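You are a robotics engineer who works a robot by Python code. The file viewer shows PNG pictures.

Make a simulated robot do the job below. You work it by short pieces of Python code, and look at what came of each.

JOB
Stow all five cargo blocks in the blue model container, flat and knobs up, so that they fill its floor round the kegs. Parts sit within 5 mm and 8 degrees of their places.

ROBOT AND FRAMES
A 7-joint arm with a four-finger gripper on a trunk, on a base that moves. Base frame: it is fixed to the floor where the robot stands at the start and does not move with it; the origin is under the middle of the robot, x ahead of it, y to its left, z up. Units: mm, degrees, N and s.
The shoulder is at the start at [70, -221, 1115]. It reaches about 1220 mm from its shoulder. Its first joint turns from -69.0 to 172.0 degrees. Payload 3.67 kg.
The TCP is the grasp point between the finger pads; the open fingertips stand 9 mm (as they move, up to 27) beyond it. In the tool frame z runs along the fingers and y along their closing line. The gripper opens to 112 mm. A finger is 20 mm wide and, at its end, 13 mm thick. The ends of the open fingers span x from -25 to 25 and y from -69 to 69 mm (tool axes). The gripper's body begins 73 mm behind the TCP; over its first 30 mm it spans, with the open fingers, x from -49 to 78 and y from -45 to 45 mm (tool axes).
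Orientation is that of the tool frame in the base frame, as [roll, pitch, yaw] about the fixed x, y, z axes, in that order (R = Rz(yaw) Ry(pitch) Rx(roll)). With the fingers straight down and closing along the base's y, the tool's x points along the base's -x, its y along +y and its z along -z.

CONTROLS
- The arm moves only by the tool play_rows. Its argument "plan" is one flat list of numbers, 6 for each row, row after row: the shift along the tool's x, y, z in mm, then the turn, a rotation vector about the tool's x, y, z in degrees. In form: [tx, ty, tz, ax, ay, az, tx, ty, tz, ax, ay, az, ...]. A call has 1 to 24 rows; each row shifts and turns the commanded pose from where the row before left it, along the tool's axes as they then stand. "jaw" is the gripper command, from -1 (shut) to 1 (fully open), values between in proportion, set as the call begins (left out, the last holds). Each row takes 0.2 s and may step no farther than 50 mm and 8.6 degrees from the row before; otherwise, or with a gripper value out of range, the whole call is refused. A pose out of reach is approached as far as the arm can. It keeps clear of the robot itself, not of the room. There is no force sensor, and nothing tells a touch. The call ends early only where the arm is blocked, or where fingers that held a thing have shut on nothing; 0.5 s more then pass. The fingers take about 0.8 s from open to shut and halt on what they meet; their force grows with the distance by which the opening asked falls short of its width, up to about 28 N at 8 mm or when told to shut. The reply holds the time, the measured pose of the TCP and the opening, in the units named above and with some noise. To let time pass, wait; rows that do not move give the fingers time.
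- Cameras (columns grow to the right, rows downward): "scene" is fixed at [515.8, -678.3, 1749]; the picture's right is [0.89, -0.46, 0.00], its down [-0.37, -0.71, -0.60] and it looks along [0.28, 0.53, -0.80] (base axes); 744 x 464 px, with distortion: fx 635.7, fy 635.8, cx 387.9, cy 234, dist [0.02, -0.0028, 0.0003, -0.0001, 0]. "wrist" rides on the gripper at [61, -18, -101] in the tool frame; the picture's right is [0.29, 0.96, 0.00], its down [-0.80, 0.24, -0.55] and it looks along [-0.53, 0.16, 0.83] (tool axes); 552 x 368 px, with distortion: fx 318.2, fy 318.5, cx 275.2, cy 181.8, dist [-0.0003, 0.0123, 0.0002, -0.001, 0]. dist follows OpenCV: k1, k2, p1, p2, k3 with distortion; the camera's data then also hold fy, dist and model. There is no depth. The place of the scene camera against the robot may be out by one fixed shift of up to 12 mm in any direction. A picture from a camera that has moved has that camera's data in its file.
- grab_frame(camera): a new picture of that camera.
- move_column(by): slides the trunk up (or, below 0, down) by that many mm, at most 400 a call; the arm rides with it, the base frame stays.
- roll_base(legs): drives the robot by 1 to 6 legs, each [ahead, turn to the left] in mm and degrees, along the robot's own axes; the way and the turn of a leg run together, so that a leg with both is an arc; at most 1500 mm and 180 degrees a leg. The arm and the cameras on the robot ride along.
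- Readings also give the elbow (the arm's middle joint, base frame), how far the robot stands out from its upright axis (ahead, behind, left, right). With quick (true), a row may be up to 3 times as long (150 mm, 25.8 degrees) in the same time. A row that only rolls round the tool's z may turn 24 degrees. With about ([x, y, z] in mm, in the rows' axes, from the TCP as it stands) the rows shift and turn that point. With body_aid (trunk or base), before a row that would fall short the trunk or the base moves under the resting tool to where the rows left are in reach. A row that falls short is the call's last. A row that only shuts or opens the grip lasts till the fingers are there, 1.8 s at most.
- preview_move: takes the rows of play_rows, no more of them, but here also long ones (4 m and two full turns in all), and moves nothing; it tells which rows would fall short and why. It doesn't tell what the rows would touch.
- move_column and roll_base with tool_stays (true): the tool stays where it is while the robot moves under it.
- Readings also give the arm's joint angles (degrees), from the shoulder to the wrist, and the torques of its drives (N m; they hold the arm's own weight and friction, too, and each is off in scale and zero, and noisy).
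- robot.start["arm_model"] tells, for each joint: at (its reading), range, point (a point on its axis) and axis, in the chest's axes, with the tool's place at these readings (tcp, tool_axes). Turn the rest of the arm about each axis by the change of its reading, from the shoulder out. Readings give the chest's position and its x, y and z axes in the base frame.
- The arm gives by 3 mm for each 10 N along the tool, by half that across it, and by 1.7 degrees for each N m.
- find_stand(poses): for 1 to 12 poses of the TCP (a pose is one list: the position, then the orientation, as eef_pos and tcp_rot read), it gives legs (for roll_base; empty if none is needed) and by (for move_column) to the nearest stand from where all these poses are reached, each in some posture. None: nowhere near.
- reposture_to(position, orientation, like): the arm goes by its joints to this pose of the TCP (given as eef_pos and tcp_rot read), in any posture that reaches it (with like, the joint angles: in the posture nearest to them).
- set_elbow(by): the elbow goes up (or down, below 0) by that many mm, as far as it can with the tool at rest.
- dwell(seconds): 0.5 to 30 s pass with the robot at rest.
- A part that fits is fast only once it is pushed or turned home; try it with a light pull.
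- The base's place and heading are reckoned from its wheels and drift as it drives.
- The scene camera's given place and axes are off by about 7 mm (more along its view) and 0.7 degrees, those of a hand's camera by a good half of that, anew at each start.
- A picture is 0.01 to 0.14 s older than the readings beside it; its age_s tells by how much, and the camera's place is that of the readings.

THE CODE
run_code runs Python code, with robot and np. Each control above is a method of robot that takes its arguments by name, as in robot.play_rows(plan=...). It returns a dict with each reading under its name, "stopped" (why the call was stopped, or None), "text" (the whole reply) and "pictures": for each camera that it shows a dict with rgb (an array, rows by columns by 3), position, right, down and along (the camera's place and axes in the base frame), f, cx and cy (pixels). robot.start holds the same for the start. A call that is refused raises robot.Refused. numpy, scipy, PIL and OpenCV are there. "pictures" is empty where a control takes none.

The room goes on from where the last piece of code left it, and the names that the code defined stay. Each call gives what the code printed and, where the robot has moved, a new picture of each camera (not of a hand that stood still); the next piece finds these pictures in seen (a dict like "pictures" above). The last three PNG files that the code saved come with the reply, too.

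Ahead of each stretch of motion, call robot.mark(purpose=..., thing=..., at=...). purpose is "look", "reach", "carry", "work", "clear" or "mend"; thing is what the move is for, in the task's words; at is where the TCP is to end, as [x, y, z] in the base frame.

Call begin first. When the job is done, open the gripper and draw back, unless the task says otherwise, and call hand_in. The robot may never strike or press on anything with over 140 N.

Request:
begin()

```text
The code runs in /workdir/runs/start0.
t: 0.0
eef_pos: [493.8, -398.6, 1079.8]
tcp_rot: [-180.0, 0.0, 180.0]
width: 111.8
joint angles: [169.6, -5.0, -27.3, 129.3, 13.1, -44.4, -35.7]
joint torques: [14.21, -6.68, -2.16, -12.38, 0.41, 0.08, 0.21]
elbow: [197.1, -191.6, 1621.0]
trunk travel left (down, up): [-563.0, 277.0]
robot x, y, heading: [1.5, 0.1, 0.1]
stands out: [564.0, 280.0, 300.0, 476.0]
chest position: [1.2, -0.3, 1114.1]
chest axes: [[1.0, 0.0, -0.0001], [0.0, 1.0, 0.0003], [0.0001, -0.0003, 1.0]]
at 0 s; pictures: scene, wrist
```

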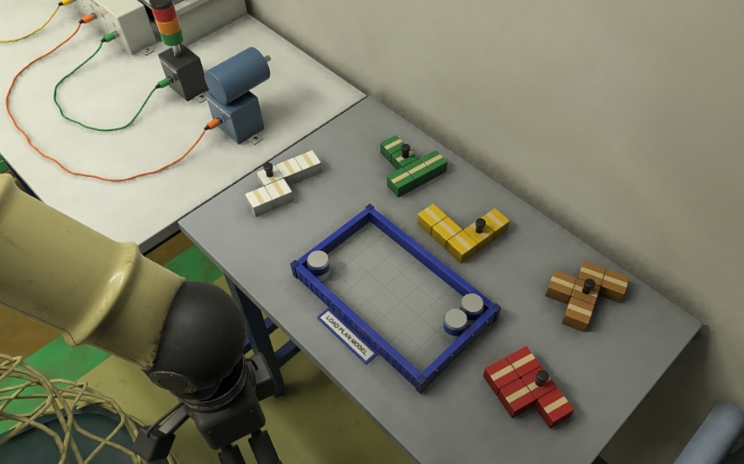

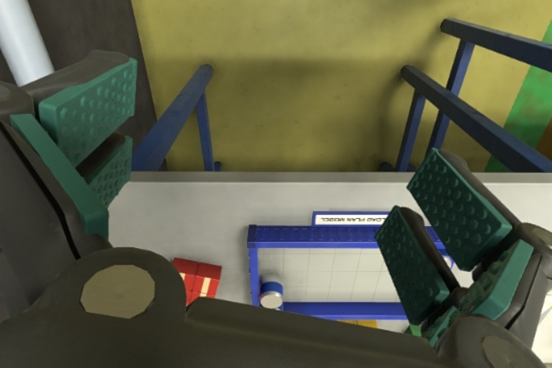

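```python
import numpy as np, cv2, os
from PIL import Image
s=robot.start
print(s.keys())
for k,v in s.items():
    if k not in('pictures','text'): print(k,v)
for c,p in s['pictures'].items():
    print(c,{k:v for k,v in p.items() if k!='rgb'})
sc=s['pictures']['scene']
def save(img,name,box=None,k=3):
    im=Image.fromarray(img)
    if box: im=im.crop(box)
    im=im.resize((int(im.width*k),int(im.height*k)),Image.BICUBIC); im.save(name)
save(sc['rgb'],'a.png',(220,110,660,440),3.5)
save(s['pictures']['wrist']['rgb'],'b.png',None,2.5)
print(os.getcwd())
```

```text
dict_keys(['stopped', 'text', 't', 'eef_pos', 'tcp_rot', 'width', 'joint angles', 'joint torques', 'elbow', 'trunk travel left (down, up)', 'robot x, y, heading', 'stands out', 'chest position', 'chest axes', 'pictures', 'arm_model'])
stopped None
t 0.0
eef_pos [493.8, -398.6, 1079.8]
tcp_rot [-180.0, 0.0, 180.0]
width 111.8
joint angles [169.6, -5.0, -27.3, 129.3, 13.1, -44.4, -35.7]
joint torques [14.21, -6.68, -2.16, -12.38, 0.41, 0.08, 0.21]
elbow [197.1, -191.6, 1621.0]
trunk travel left (down, up) [-563.0, 277.0]
robot x, y, heading [1.5, 0.1, 0.1]
stands out [564.0, 280.0, 300.0, 476.0]
chest position [1.2, -0.3, 1114.1]
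chest axes [[1.0, 0.0, -0.0001], [0.0, 1.0, 0.0003], [0.0001, -0.0003, 1.0]]
arm_model {'at': [169.6, -4.98, -27.28, 129.33, 13.08, -44.36, -35.66], 'range': [[-66.0, 170.0], [-23.0, 147.0], [-147.0, 147.0], [2.0, 144.0], [-164.0, 164.0], [-115.0, 115.0], [-172.0, 172.0]], 'point': [[69.9, -135.8, 0.1], [69.9, -221.1, 0.2], [97.9, -207.5, 153.0], [195.6, -192.5, 505.2], [308.3, -263.3, 420.4], [493.6, -396.7, 187.1], [493.6, -396.7, 132.1]], 'axis': [[0.0, -1.0, 0.0003], [0.9836, -0.0001, -0.1805], [0.1798, 0.0872, 0.9798], [0.4369, 0.8854, -0.159], [0.5678, -0.4085, -0.7147], [-0.5835, -0.8121, 0.0007], [0.0, -0.0008, -1.0]], 'slides': [False, False, False, False, False, False, False], 'tcp': [493.6, -396.8, -34.4], 'tool_axes': [[-1.0, 0.0005, 0.0], [0.0005, 1.0, -0.0008], [0.0, -0.0008, -1.0]]}
scene {'position': array([ 515.8, -678.3, 1749. ]), 'right': array([ 0.8861, -0.4636,  0.    ]), 'down': array([-0.3703, -0.7078, -0.6015]), 'along': array([ 0.2788,  0.533 , -0.7989]), 'f': 635.7, 'cx': 387.9, 'cy': 234.0, 'fy': 635.8, 'dist': array([ 0.02  , -0.0028,  0.0003, -0.0001,  0.    ]), 'model': 'radial', 'age_s': 0.064}
wrist {'position': array([ 432.2, -415.7, 1181.1]), 'right': array([-2.872e-01,  9.578e-01,  5.000e-04]), 'down': array([0.7976, 0.2389, 0.5539]), 'along': array([ 0.5304,  0.1595, -0.8326]), 'f': 318.2, 'cx': 275.2, 'cy': 181.8, 'fy': 318.5, 'dist': array([-0.0003,  0.0123,  0.0002, -0.001 ,  0.    ]), 'model': 'radial', 'age_s': 0.056}
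/workdir/runs/start0
at 0 s; pictures: a.png, b.png
```

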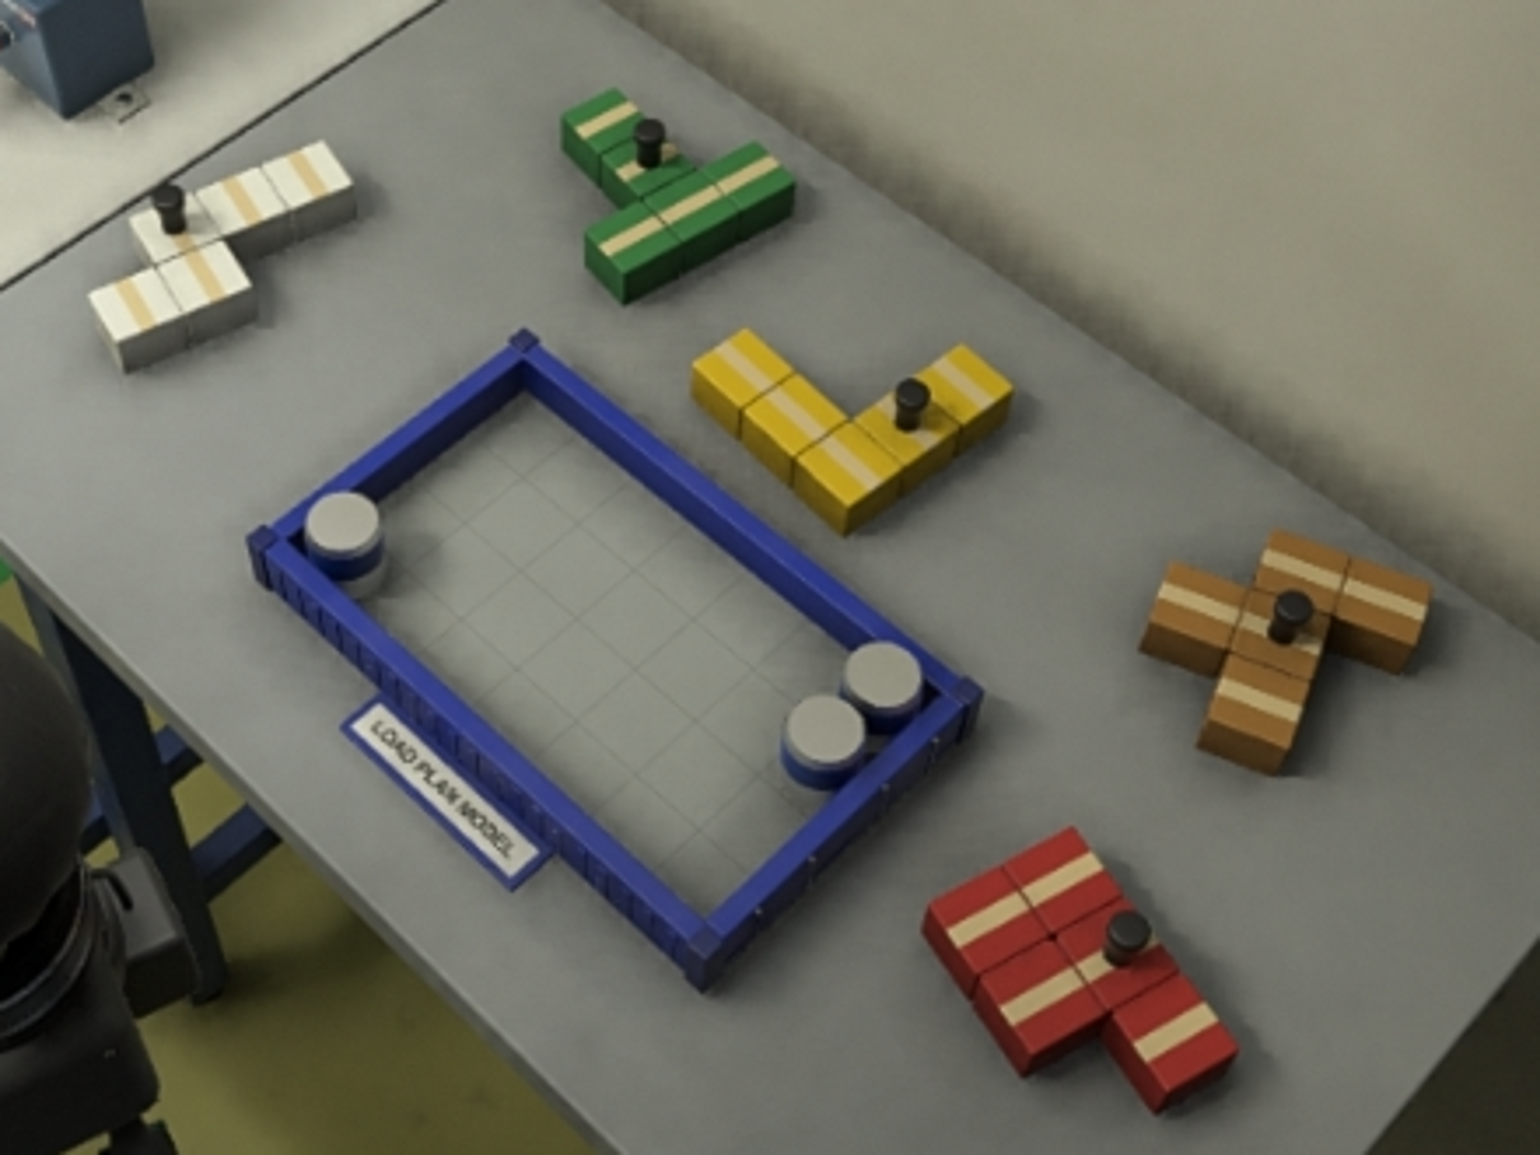

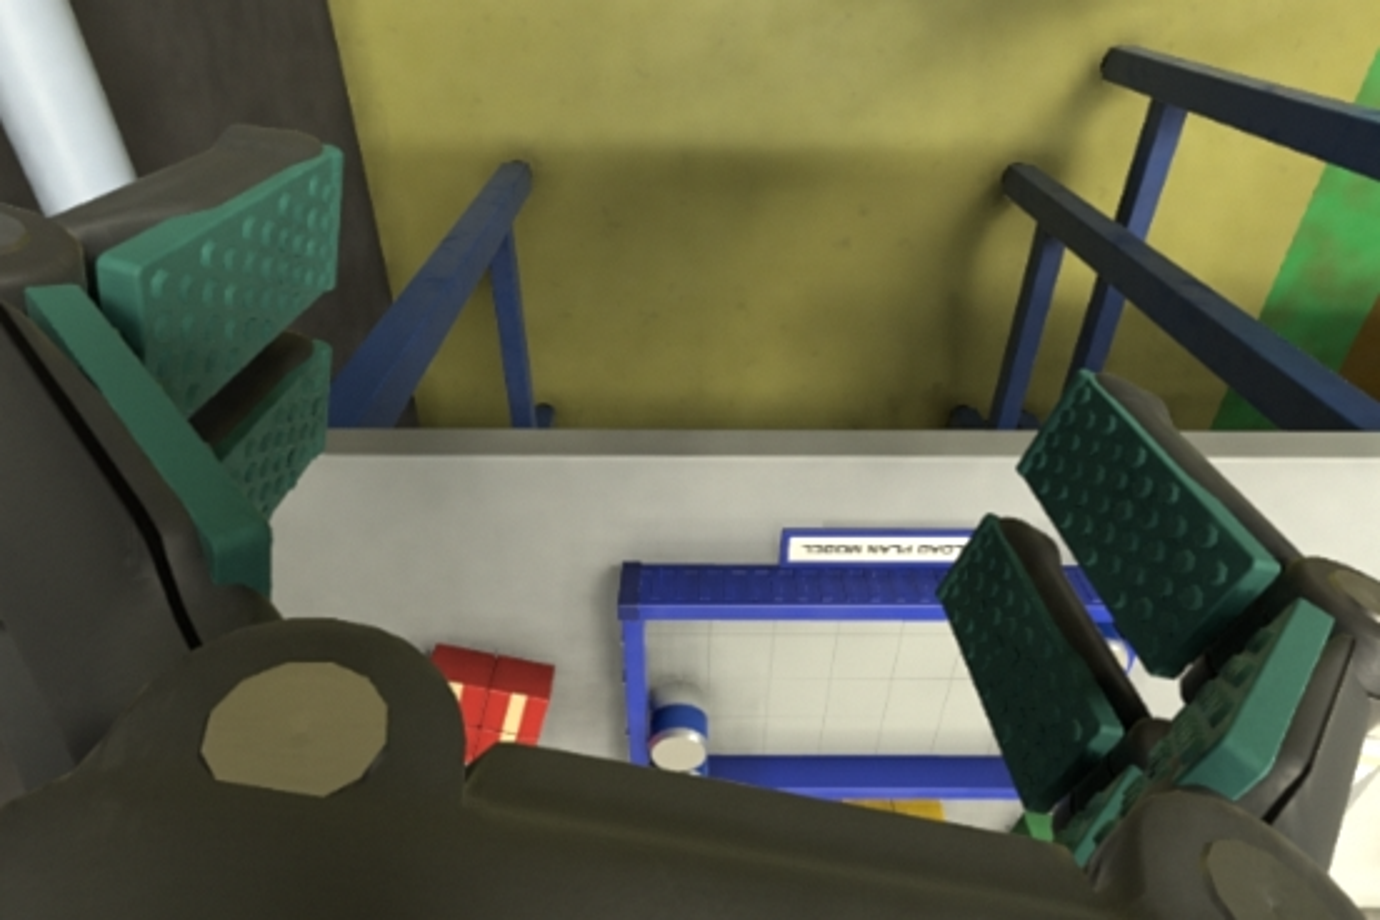

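```python
def grab(cam,n=6):
    ps=[robot.grab_frame(camera=cam)['pictures'][cam] for _ in range(n)]
    p=dict(ps[-1]); p['rgb']=np.mean([q['rgb'].astype(float) for q in ps],0).round().astype(np.uint8)
    for k in('position','right','down','along'): p[k]=np.mean([q[k] for q in ps],0)
    return p
S0=grab('scene',10); W0=grab('wrist',10)
def K(p): return np.array([[p['f'],0,p['cx']],[0,p['fy'],p['cy']],[0,0,1.]])
def Rm(p):
    M=np.array([p['right'],p['down'],p['along']]); u,_,v=np.linalg.svd(M); return u@v
def ray(p,uv):
    n=cv2.undistortPoints(np.array(uv,float).reshape(-1,1,2),K(p),np.array(p['dist'])).reshape(-1,2)
    d=np.c_[n,np.ones(len(n))]@Rm(p); return d/np.linalg.norm(d,axis=1)[:,None]
def proj(p,X):
    X=np.array(X,float).reshape(-1,3); c=(X-p['position'])@Rm(p).T
    x=c[:,0]/c[:,2];y=c[:,1]/c[:,2];k1,k2,p1,p2,k3=p['dist'];r2=x*x+y*y
    f=1+k1*r2+k2*r2*r2+k3*r2**3
    return np.c_[(x*f+2*p1*x*y+p2*(r2+2*x*x))*p['f']+p['cx'],(y*f+p1*(r2+2*y*y)+2*p2*x*y)*p['fy']+p['cy']]
def onz(p,uv,z):
    d=ray(p,uv); return p['position']+d*((z-p['position'][2])/d[:,2])[:,None]
def tri(obs):
    A=np.zeros((3,3));b=np.zeros(3)
    for p,uv in obs:
        d=ray(p,uv)[0];M=np.eye(3)-np.outer(d,d);A+=M;b+=M@p['position']
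    X=np.linalg.solve(A,b); return X,[np.round(proj(p,X)[0]-uv,1) for p,uv in obs]
np.set_printoptions(suppress=True,precision=2)
a=lambda u,v:np.array([220+u/3.5-.5,110+v/3.5-.5]); b=lambda u,v:np.array([u/2.5-.5,v/2.5-.5])
print(tri([(S0,a(702,943)),(W0,b(628,611))]))
print(tri([(S0,a(824,731)),(W0,b(678,752))]))
print(tri([(S0,a(514,890)),(W0,b(783,529))]))
print(tri([(S0,a(928,906)),(W0,b(550,699))]))
save(S0['rgb'],'a.png',(280,190,520,400),6)
save(W0['rgb'],'b.png',(160,190,470,340),5)
```

```text
(array([ 739.47, -354.86,  869.11]), [array([0.6, 2.7]), array([2.3, 1.9])])
(array([ 834.15, -297.76,  880.34]), [array([1.2, 3. ]), array([2.7, 1.8])])
(array([ 687.31, -280.69,  833.38]), [array([0.8, 2.4]), array([2.3, 1.5])])
(array([ 837.44, -380.44,  857.02]), [array([0.6, 2.5]), array([1.9, 1.6])])
at 0 s; pictures: a.png, b.png
```

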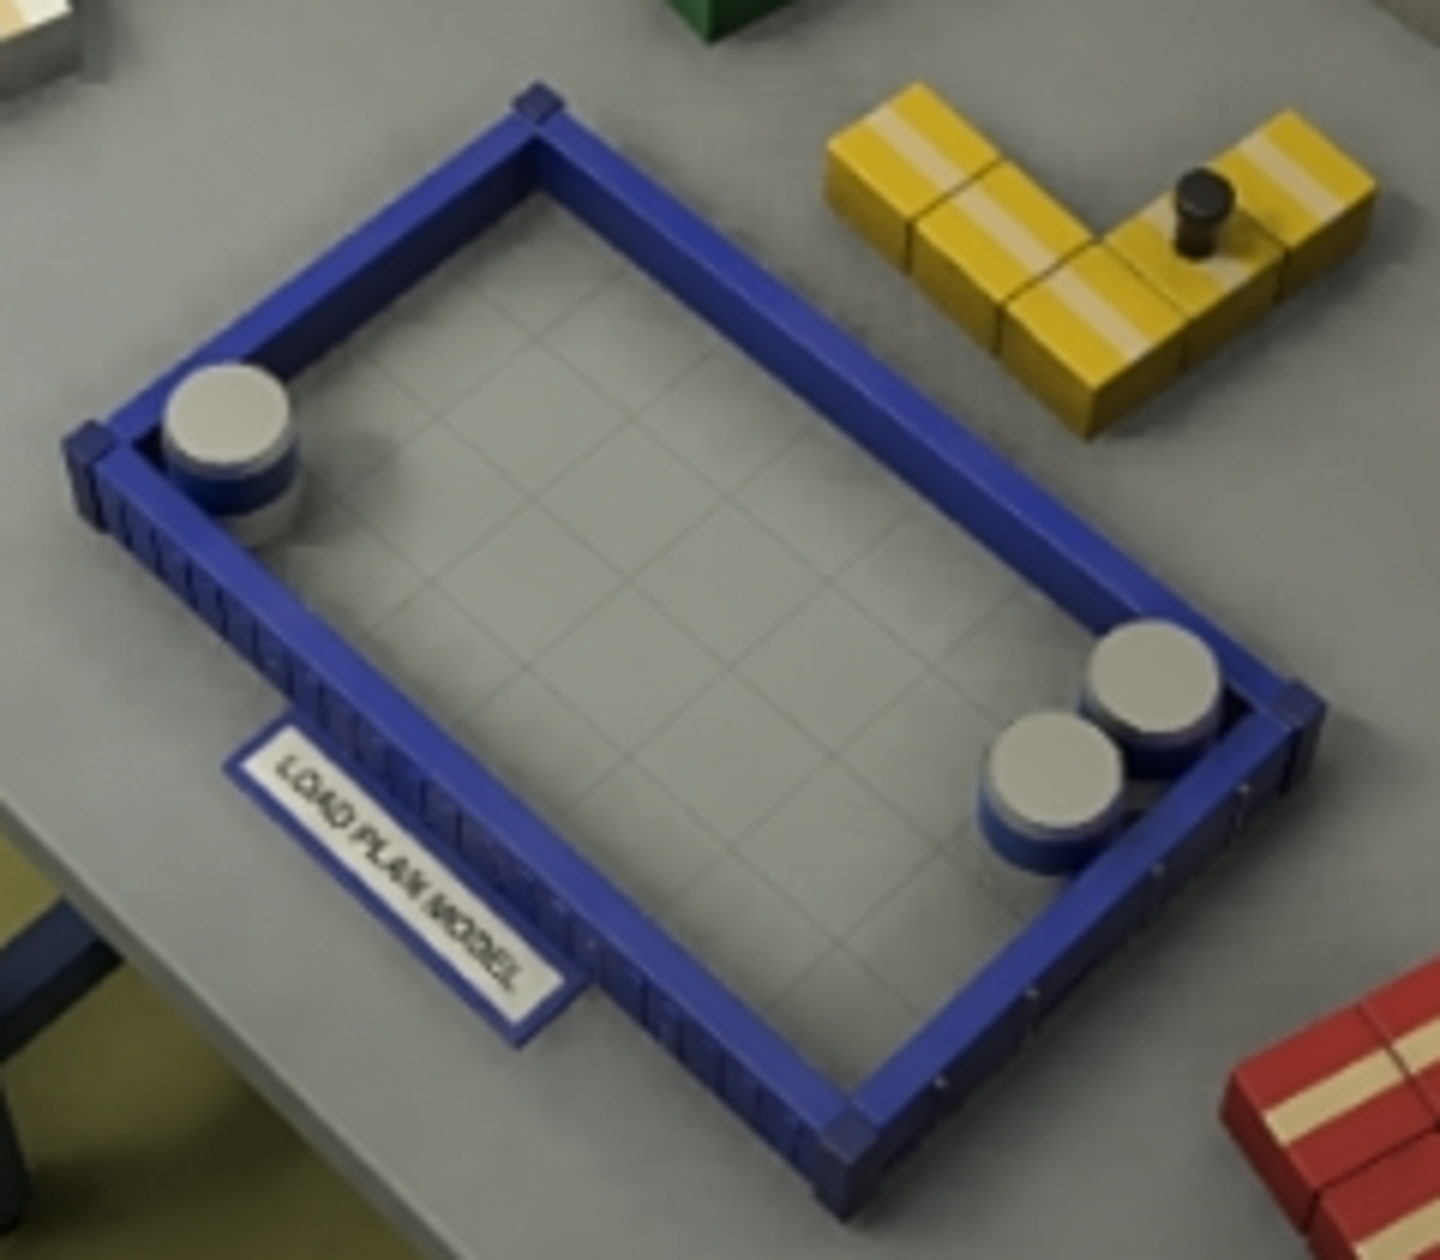

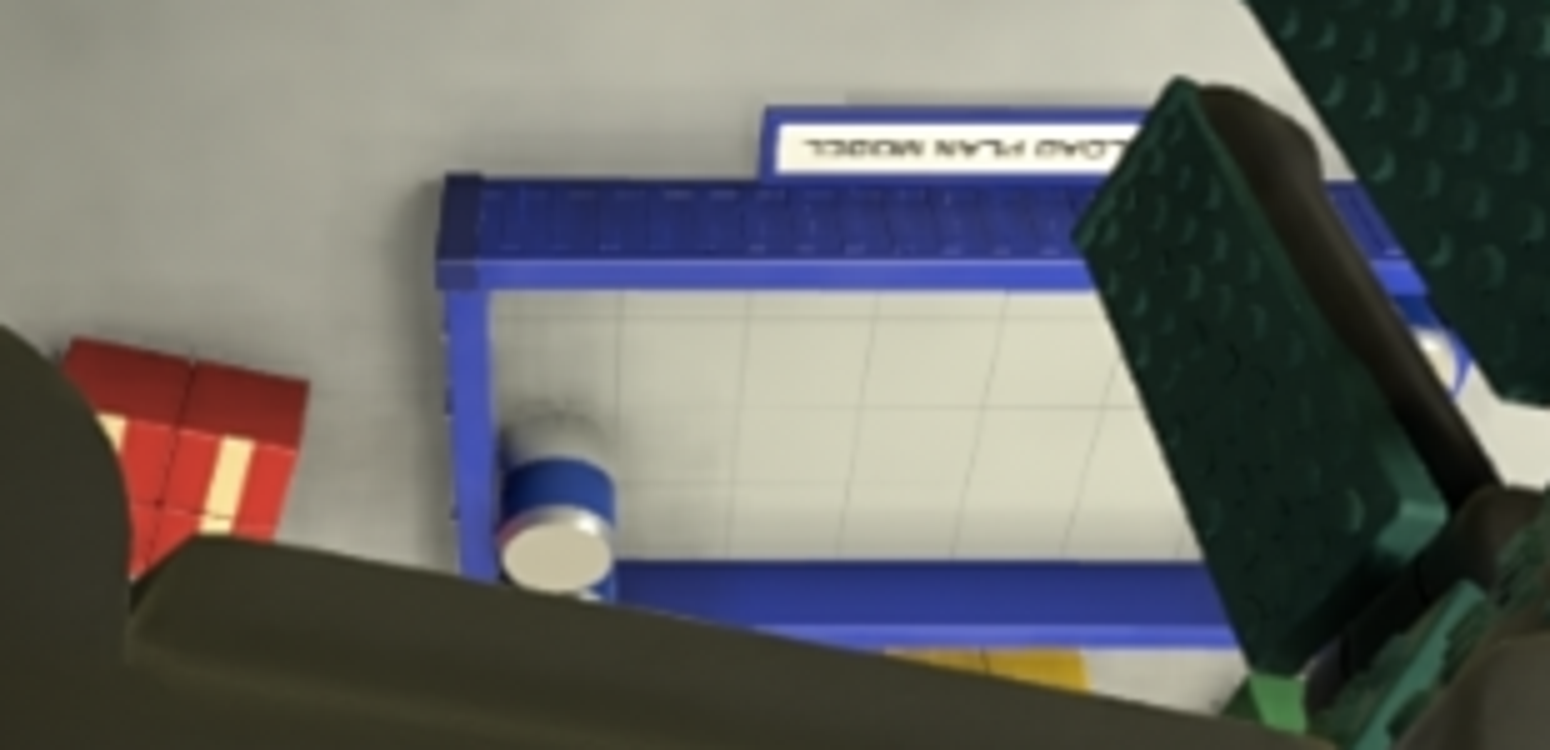

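```python
def rect(p,z,x0,x1,y0,y1,k=2,name=None,grid=50):
    # picture up = +x, right = -y
    xs=np.arange(x1,x0,-1/k); ys=np.arange(y1,y0,-1/k)
    Y,X=np.meshgrid(ys,xs); uv=proj(p,np.c_[X.ravel(),Y.ravel(),np.full(X.size,z)]).reshape(*X.shape,2).astype(np.float32)
    im=cv2.remap(p['rgb'],uv[...,0],uv[...,1],cv2.INTER_CUBIC)
    if grid:
        for x in np.arange(np.ceil(x0/grid)*grid,x1,grid):
            for y in np.arange(np.ceil(y0/grid)*grid,y1,grid):
                cv2.drawMarker(im,(int((y1-y)*k),int((x1-x)*k)),(255,0,255),cv2.MARKER_CROSS,7,1)
            cv2.putText(im,str(int(x)),(2,int((x1-x)*k)),0,.45,(255,255,255))
        for y in np.arange(np.ceil(y0/grid)*grid,y1,grid): cv2.putText(im,str(int(y)),(int((y1-y)*k),12),0,.45,(255,255,255))
    if name: Image.fromarray(im).save(name)
    return im
rect(S0,857,580,1100,-560,200,2,'a.png');
rect(S0,835,620,920,-400,0,3.5,'b.png');
```

```text
at 0 s; pictures: a.png, b.png
```

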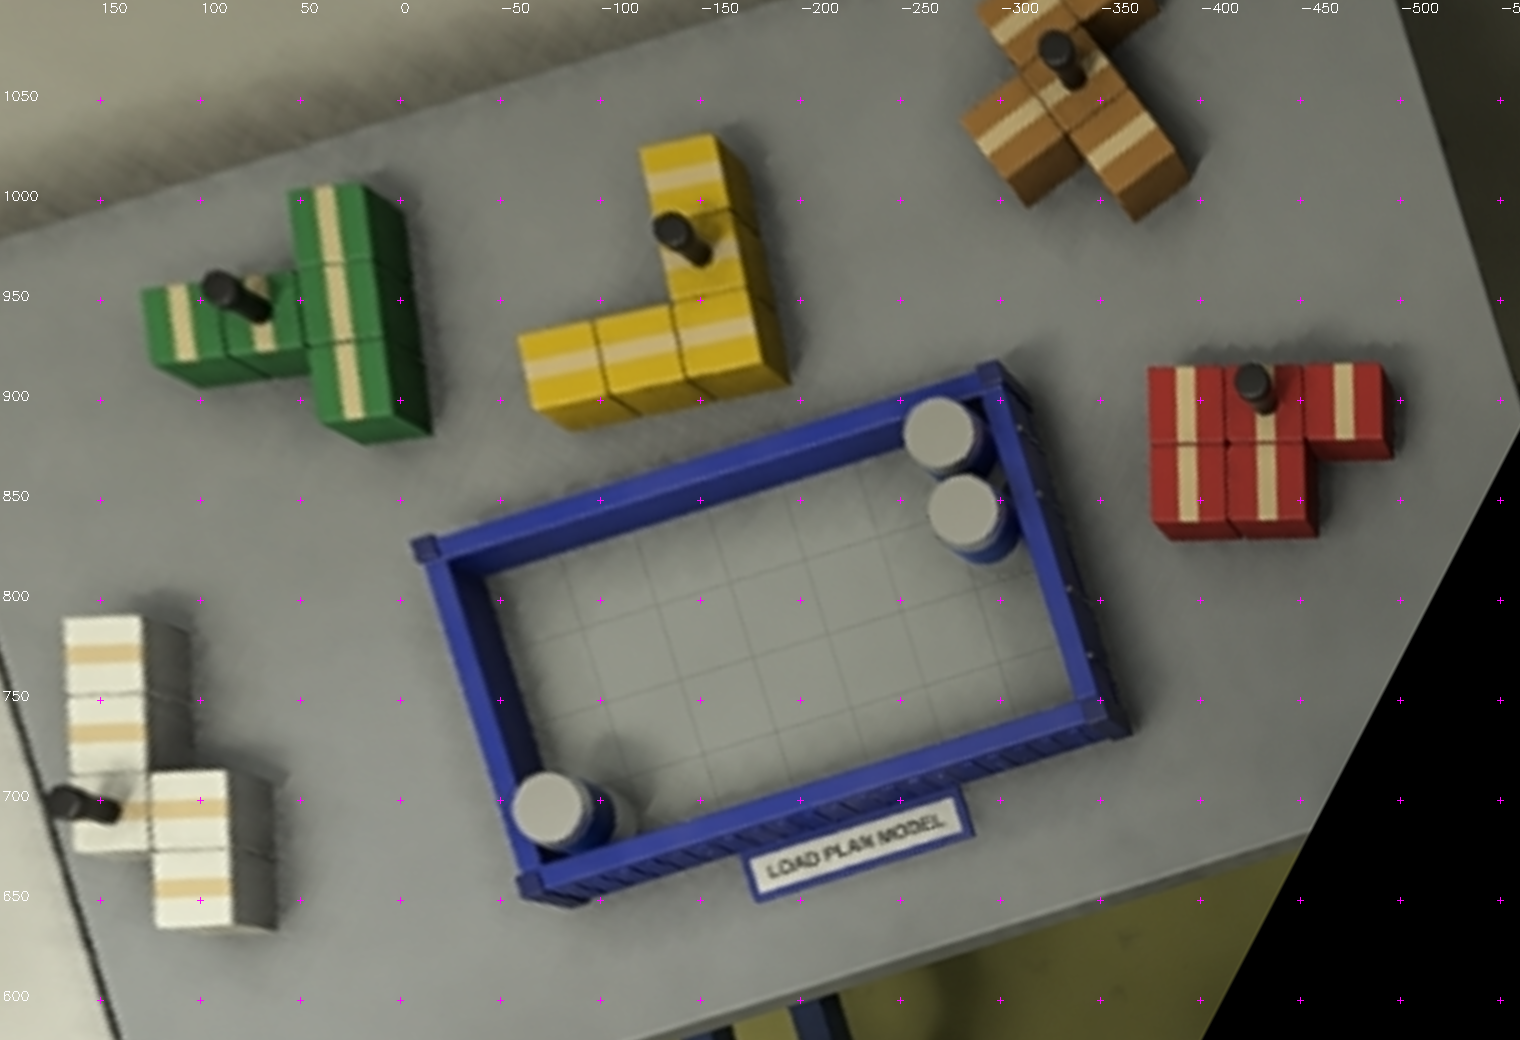

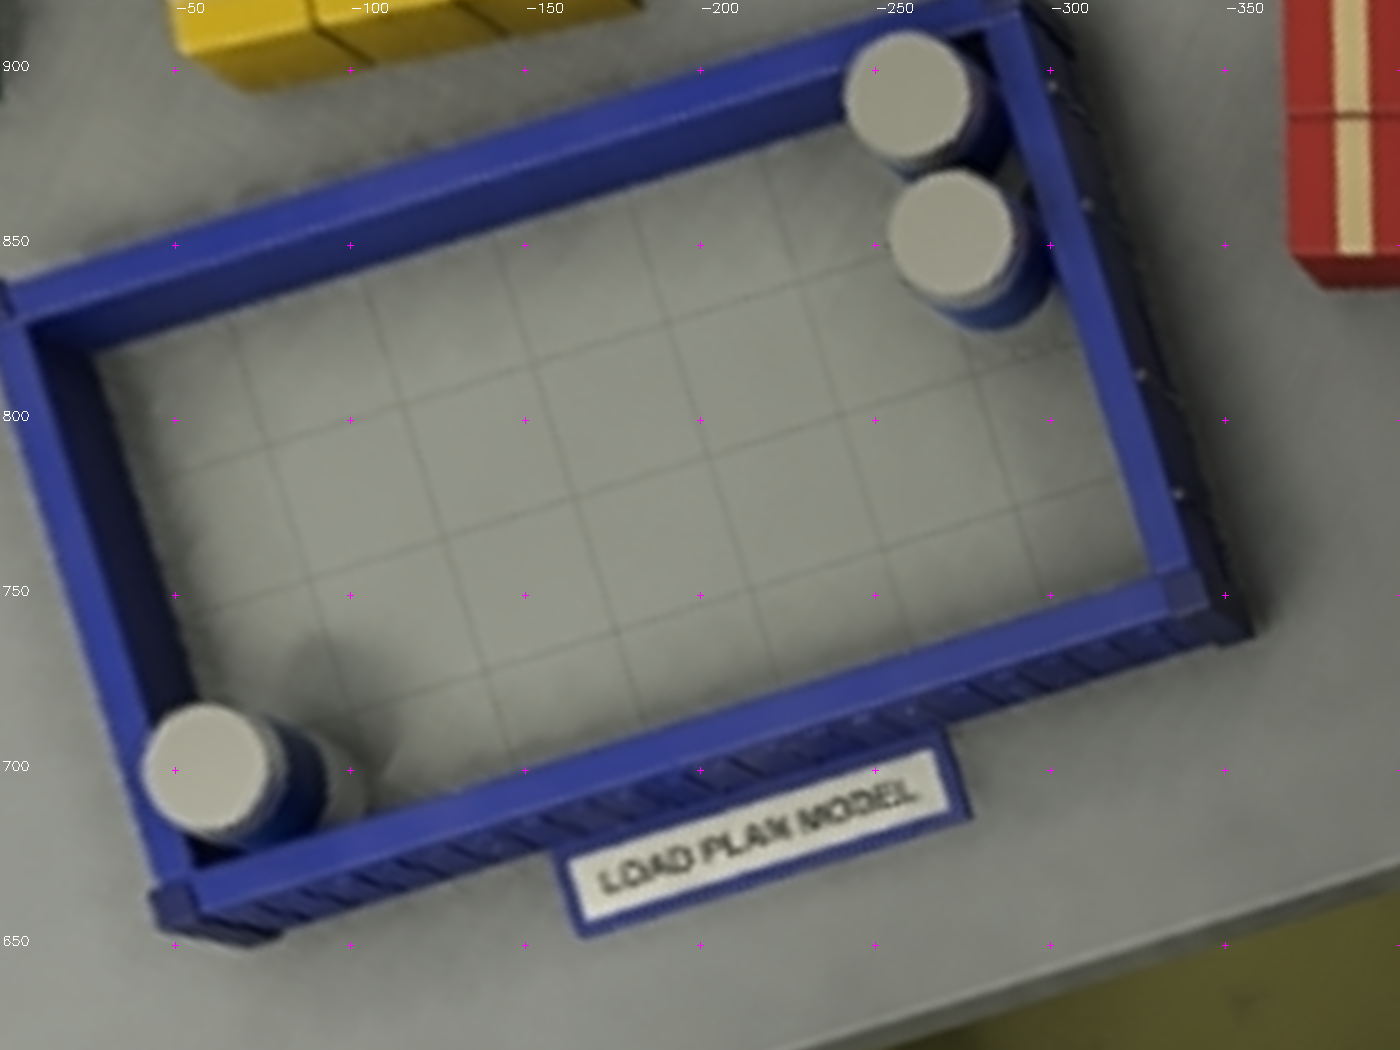

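```python
rect(S0,857,800,1180,-540,-220,3,'a.png');
def crop(p,box,k): 
    return np.array(Image.fromarray(p['rgb']).crop(box).resize(((box[2]-box[0])*k,(box[3]-box[1])*k),Image.BICUBIC))
Image.fromarray(np.hstack([crop(S0,(240,135,330,225),8),crop(S0,(370,125,460,215),8)])).save('b.png')
Image.fromarray(np.hstack([crop(S0,(540,250,635,345),8),crop(S0,(480,340,575,435),8)])).save('c.png')
```

```text
at 0 s; pictures: a.png, b.png, c.png
```

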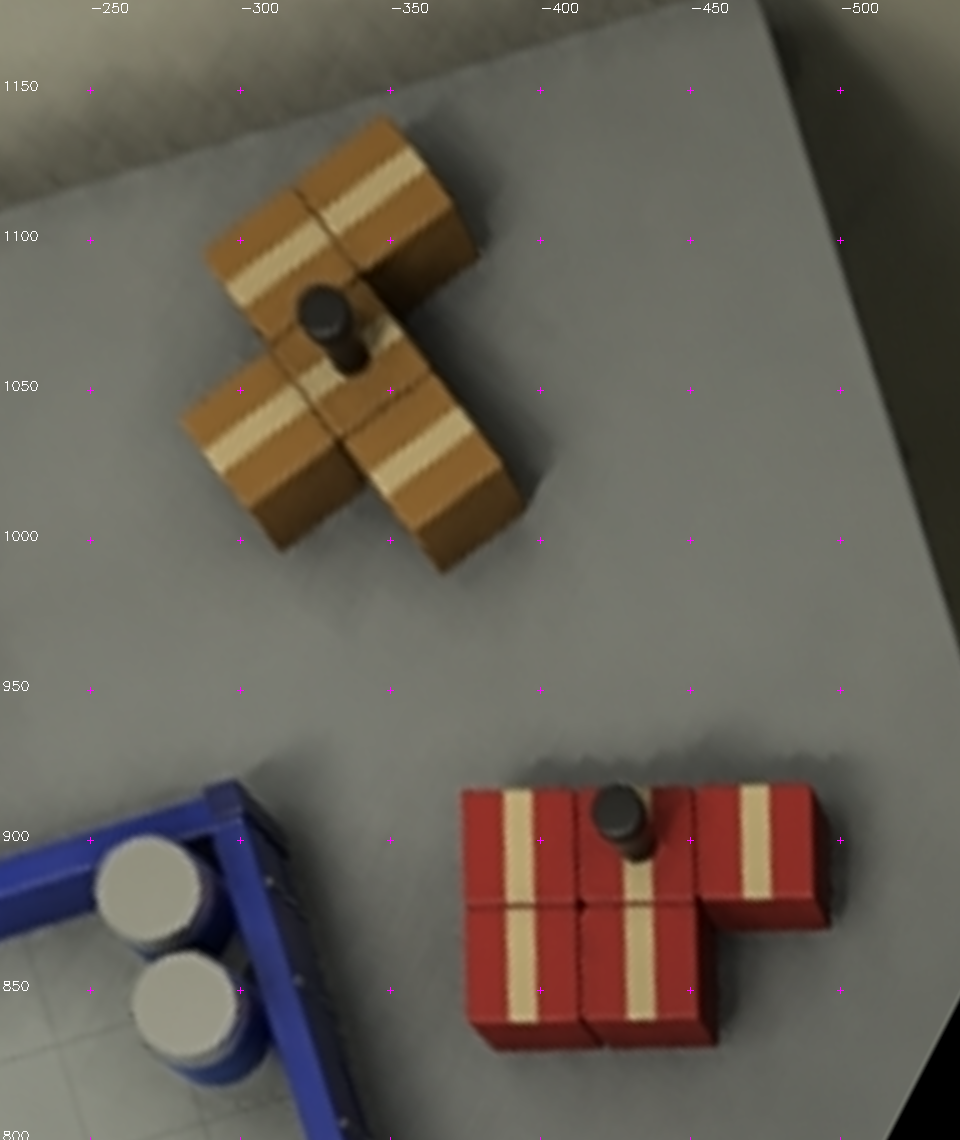

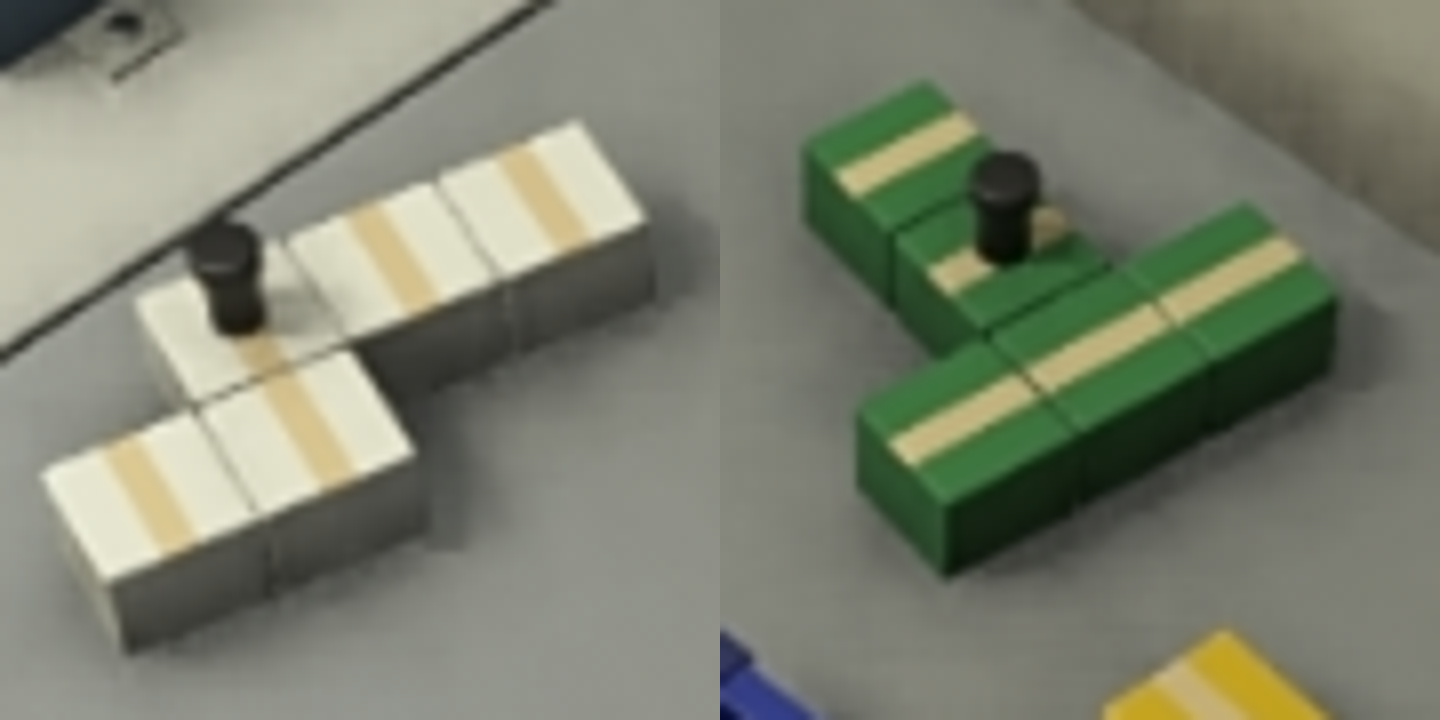

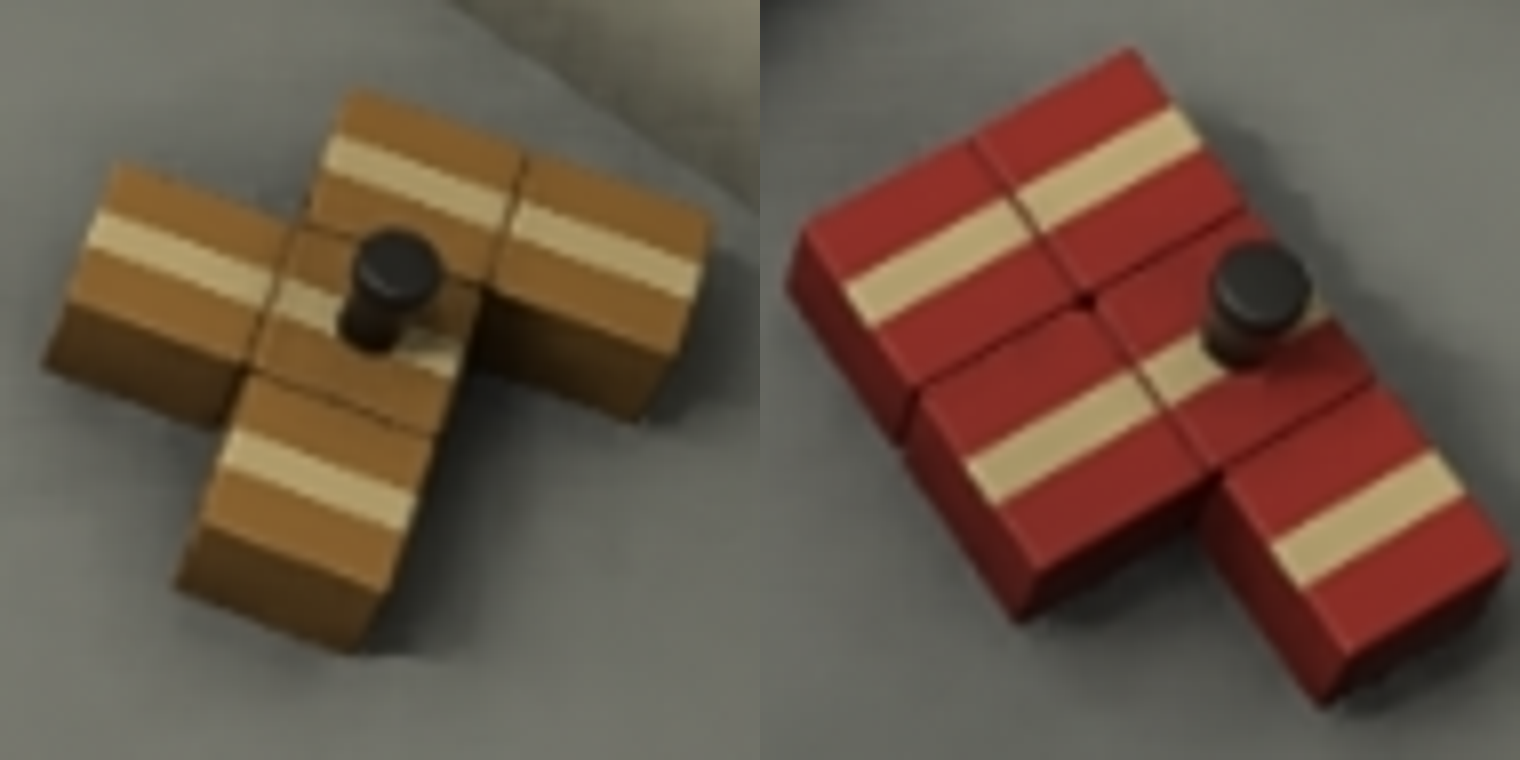

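```python
raw={'white':([(0,0),(1,0),(2,0),(2,1),(3,1)],(2,0)),
'green':([(1,0),(1,1),(0,2),(1,2),(2,2)],(1,1)),
'yellow':([(0,2),(1,2),(2,2),(2,1),(2,0)],(1,2)),
'red':([(0,0),(0,1),(0,2),(1,0),(1,1)],(0,1)),
'brown':([(0,1),(0,2),(1,0),(1,1),(2,1)],(1,1))}
cells={n:[(-(r-k[0]),-(c-k[1])) for r,c in cs] for n,(cs,k) in raw.items()}
# container: i along +u (0..3), j along +v (0..6)
kegs=[(0,6),(3,0),(2,0)]
free={(i,j) for i in range(4) for j in range(7)}-set(kegs)
def rot(c,q):
    u,v=c
    for _ in range(q%4): u,v=-v,u
    return u,v
sols=[]
def solve(free,left,cur):
    if not left: sols.append(dict(cur)); return
    n=left[0]
    for q in range(4):
        for (i,j) in free:
            cs={(i+rot(c,q)[0],j+rot(c,q)[1]) for c in cells[n]}
            if cs<=free: solve(free-cs,left[1:],cur+[(n,(i,j,q))])
solve(free,list(cells),[])
for s_ in sols:
    print(s_); g={k:'O' for k in kegs}
    for n,(i,j,q) in s_.items():
        for c in cells[n]: g[(i+rot(c,q)[0],j+rot(c,q)[1])]=n[0].upper() if c==(0,0) else n[0]
    for i in range(3,-1,-1): print(' '.join(g[(i,j)] for j in range(6,-1,-1)))
```

```text
{'white': (1, 1, 0), 'green': (1, 2, 3), 'yellow': (2, 6, 2), 'red': (1, 5, 1), 'brown': (2, 3, 0)}
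y y y b b w O
Y r b B g w O
y R r b G W w
O r r g g g w
at 0 s; pictures: none, as the robot has not moved
```

```python
from scipy.spatial.transform import Rotation as Rot
from scipy.optimize import least_squares
from scipy.ndimage import map_coordinates, gaussian_filter1d
SOL=sols[0]
def Rz(a): a=np.radians(a); return np.array([[np.cos(a),-np.sin(a),0],[np.sin(a),np.cos(a),0],[0,0,1]])
G=dict(zt=832.,hb=25.,P=40.,g=1.,fl=3.,hw=34.,cl=1.5,tw=12.,cx=778.,cy=-182.,ca=16.5)
for n,v in dict(white=(695,146,3),green=(946,70,7),yellow=(974,-149,12),red=(898,-432,1),brown=(1061,-337,36)).items():
    G[n+'0x'],G[n+'0y'],G[n+'0a']=map(float,v)
def outline(n,G):
    # outer edges per cell: (p0,p1,normal) in the block's frame
    P,g=G['P'],G['g'];h=P/2-g;E=[]
    for c in cells[n]:
        for d in[(1,0),(0,1),(-1,0),(0,-1)]:
            if (c[0]+d[0],c[1]+d[1]) in cells[n]: continue
            m=np.array(c)*P+np.array(d)*h;t=np.array([-d[1],d[0]])
            E.append((m-t*h,m+t*h,np.array(d)))
    return E
def draw(p,segs,box=None,k=3,col=(255,0,255)):
    box=box or (0,0,p['rgb'].shape[1],p['rgb'].shape[0]); im=crop(p,box,k).copy()
    for A,B in segs:
        uv=(proj(p,np.linspace(A,B,6))-box[:2]+.5)*k-.5
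        if np.abs(uv).max()<2e4: cv2.polylines(im,[np.round(uv*16).astype(np.int32)],False,col,1,cv2.LINE_AA,4)
    return im
segs=[]
for n in cells:
    R=Rz(G[n+'0a']);o=np.array([G[n+'0x'],G[n+'0y'],G['zt']])
    for A,B,d in outline(n,G):
        for z in(G['hb'],): segs.append((o+R@np.r_[A,z],o+R@np.r_[B,z]))
R=Rz(G['ca']);o=np.array([G['cx'],G['cy'],G['zt']])
for i in range(-2,3): segs.append((o+R@[i*40,-140,3],o+R@[i*40,140,3]))
for j in range(8): segs.append((o+R@[-80,j*40-140,3],o+R@[80,j*40-140,3]))
Image.fromarray(draw(S0,segs,(230,120,650,440),4)).save('a.png')
save(W0['rgb'],'b.png',None,3)
poses=[[G[n+'0x'],G[n+'0y'],z,180,0,180] for n in cells for z in(890,980)]
print(robot.find_stand(poses=poses)['text'])
```

```text
legs: [[0.0, -26.6], [167.7, 0.0], [0.0, 41.6]]
by: 0.0
at 0 s; pictures: scene, wrist, a.png, b.png
```

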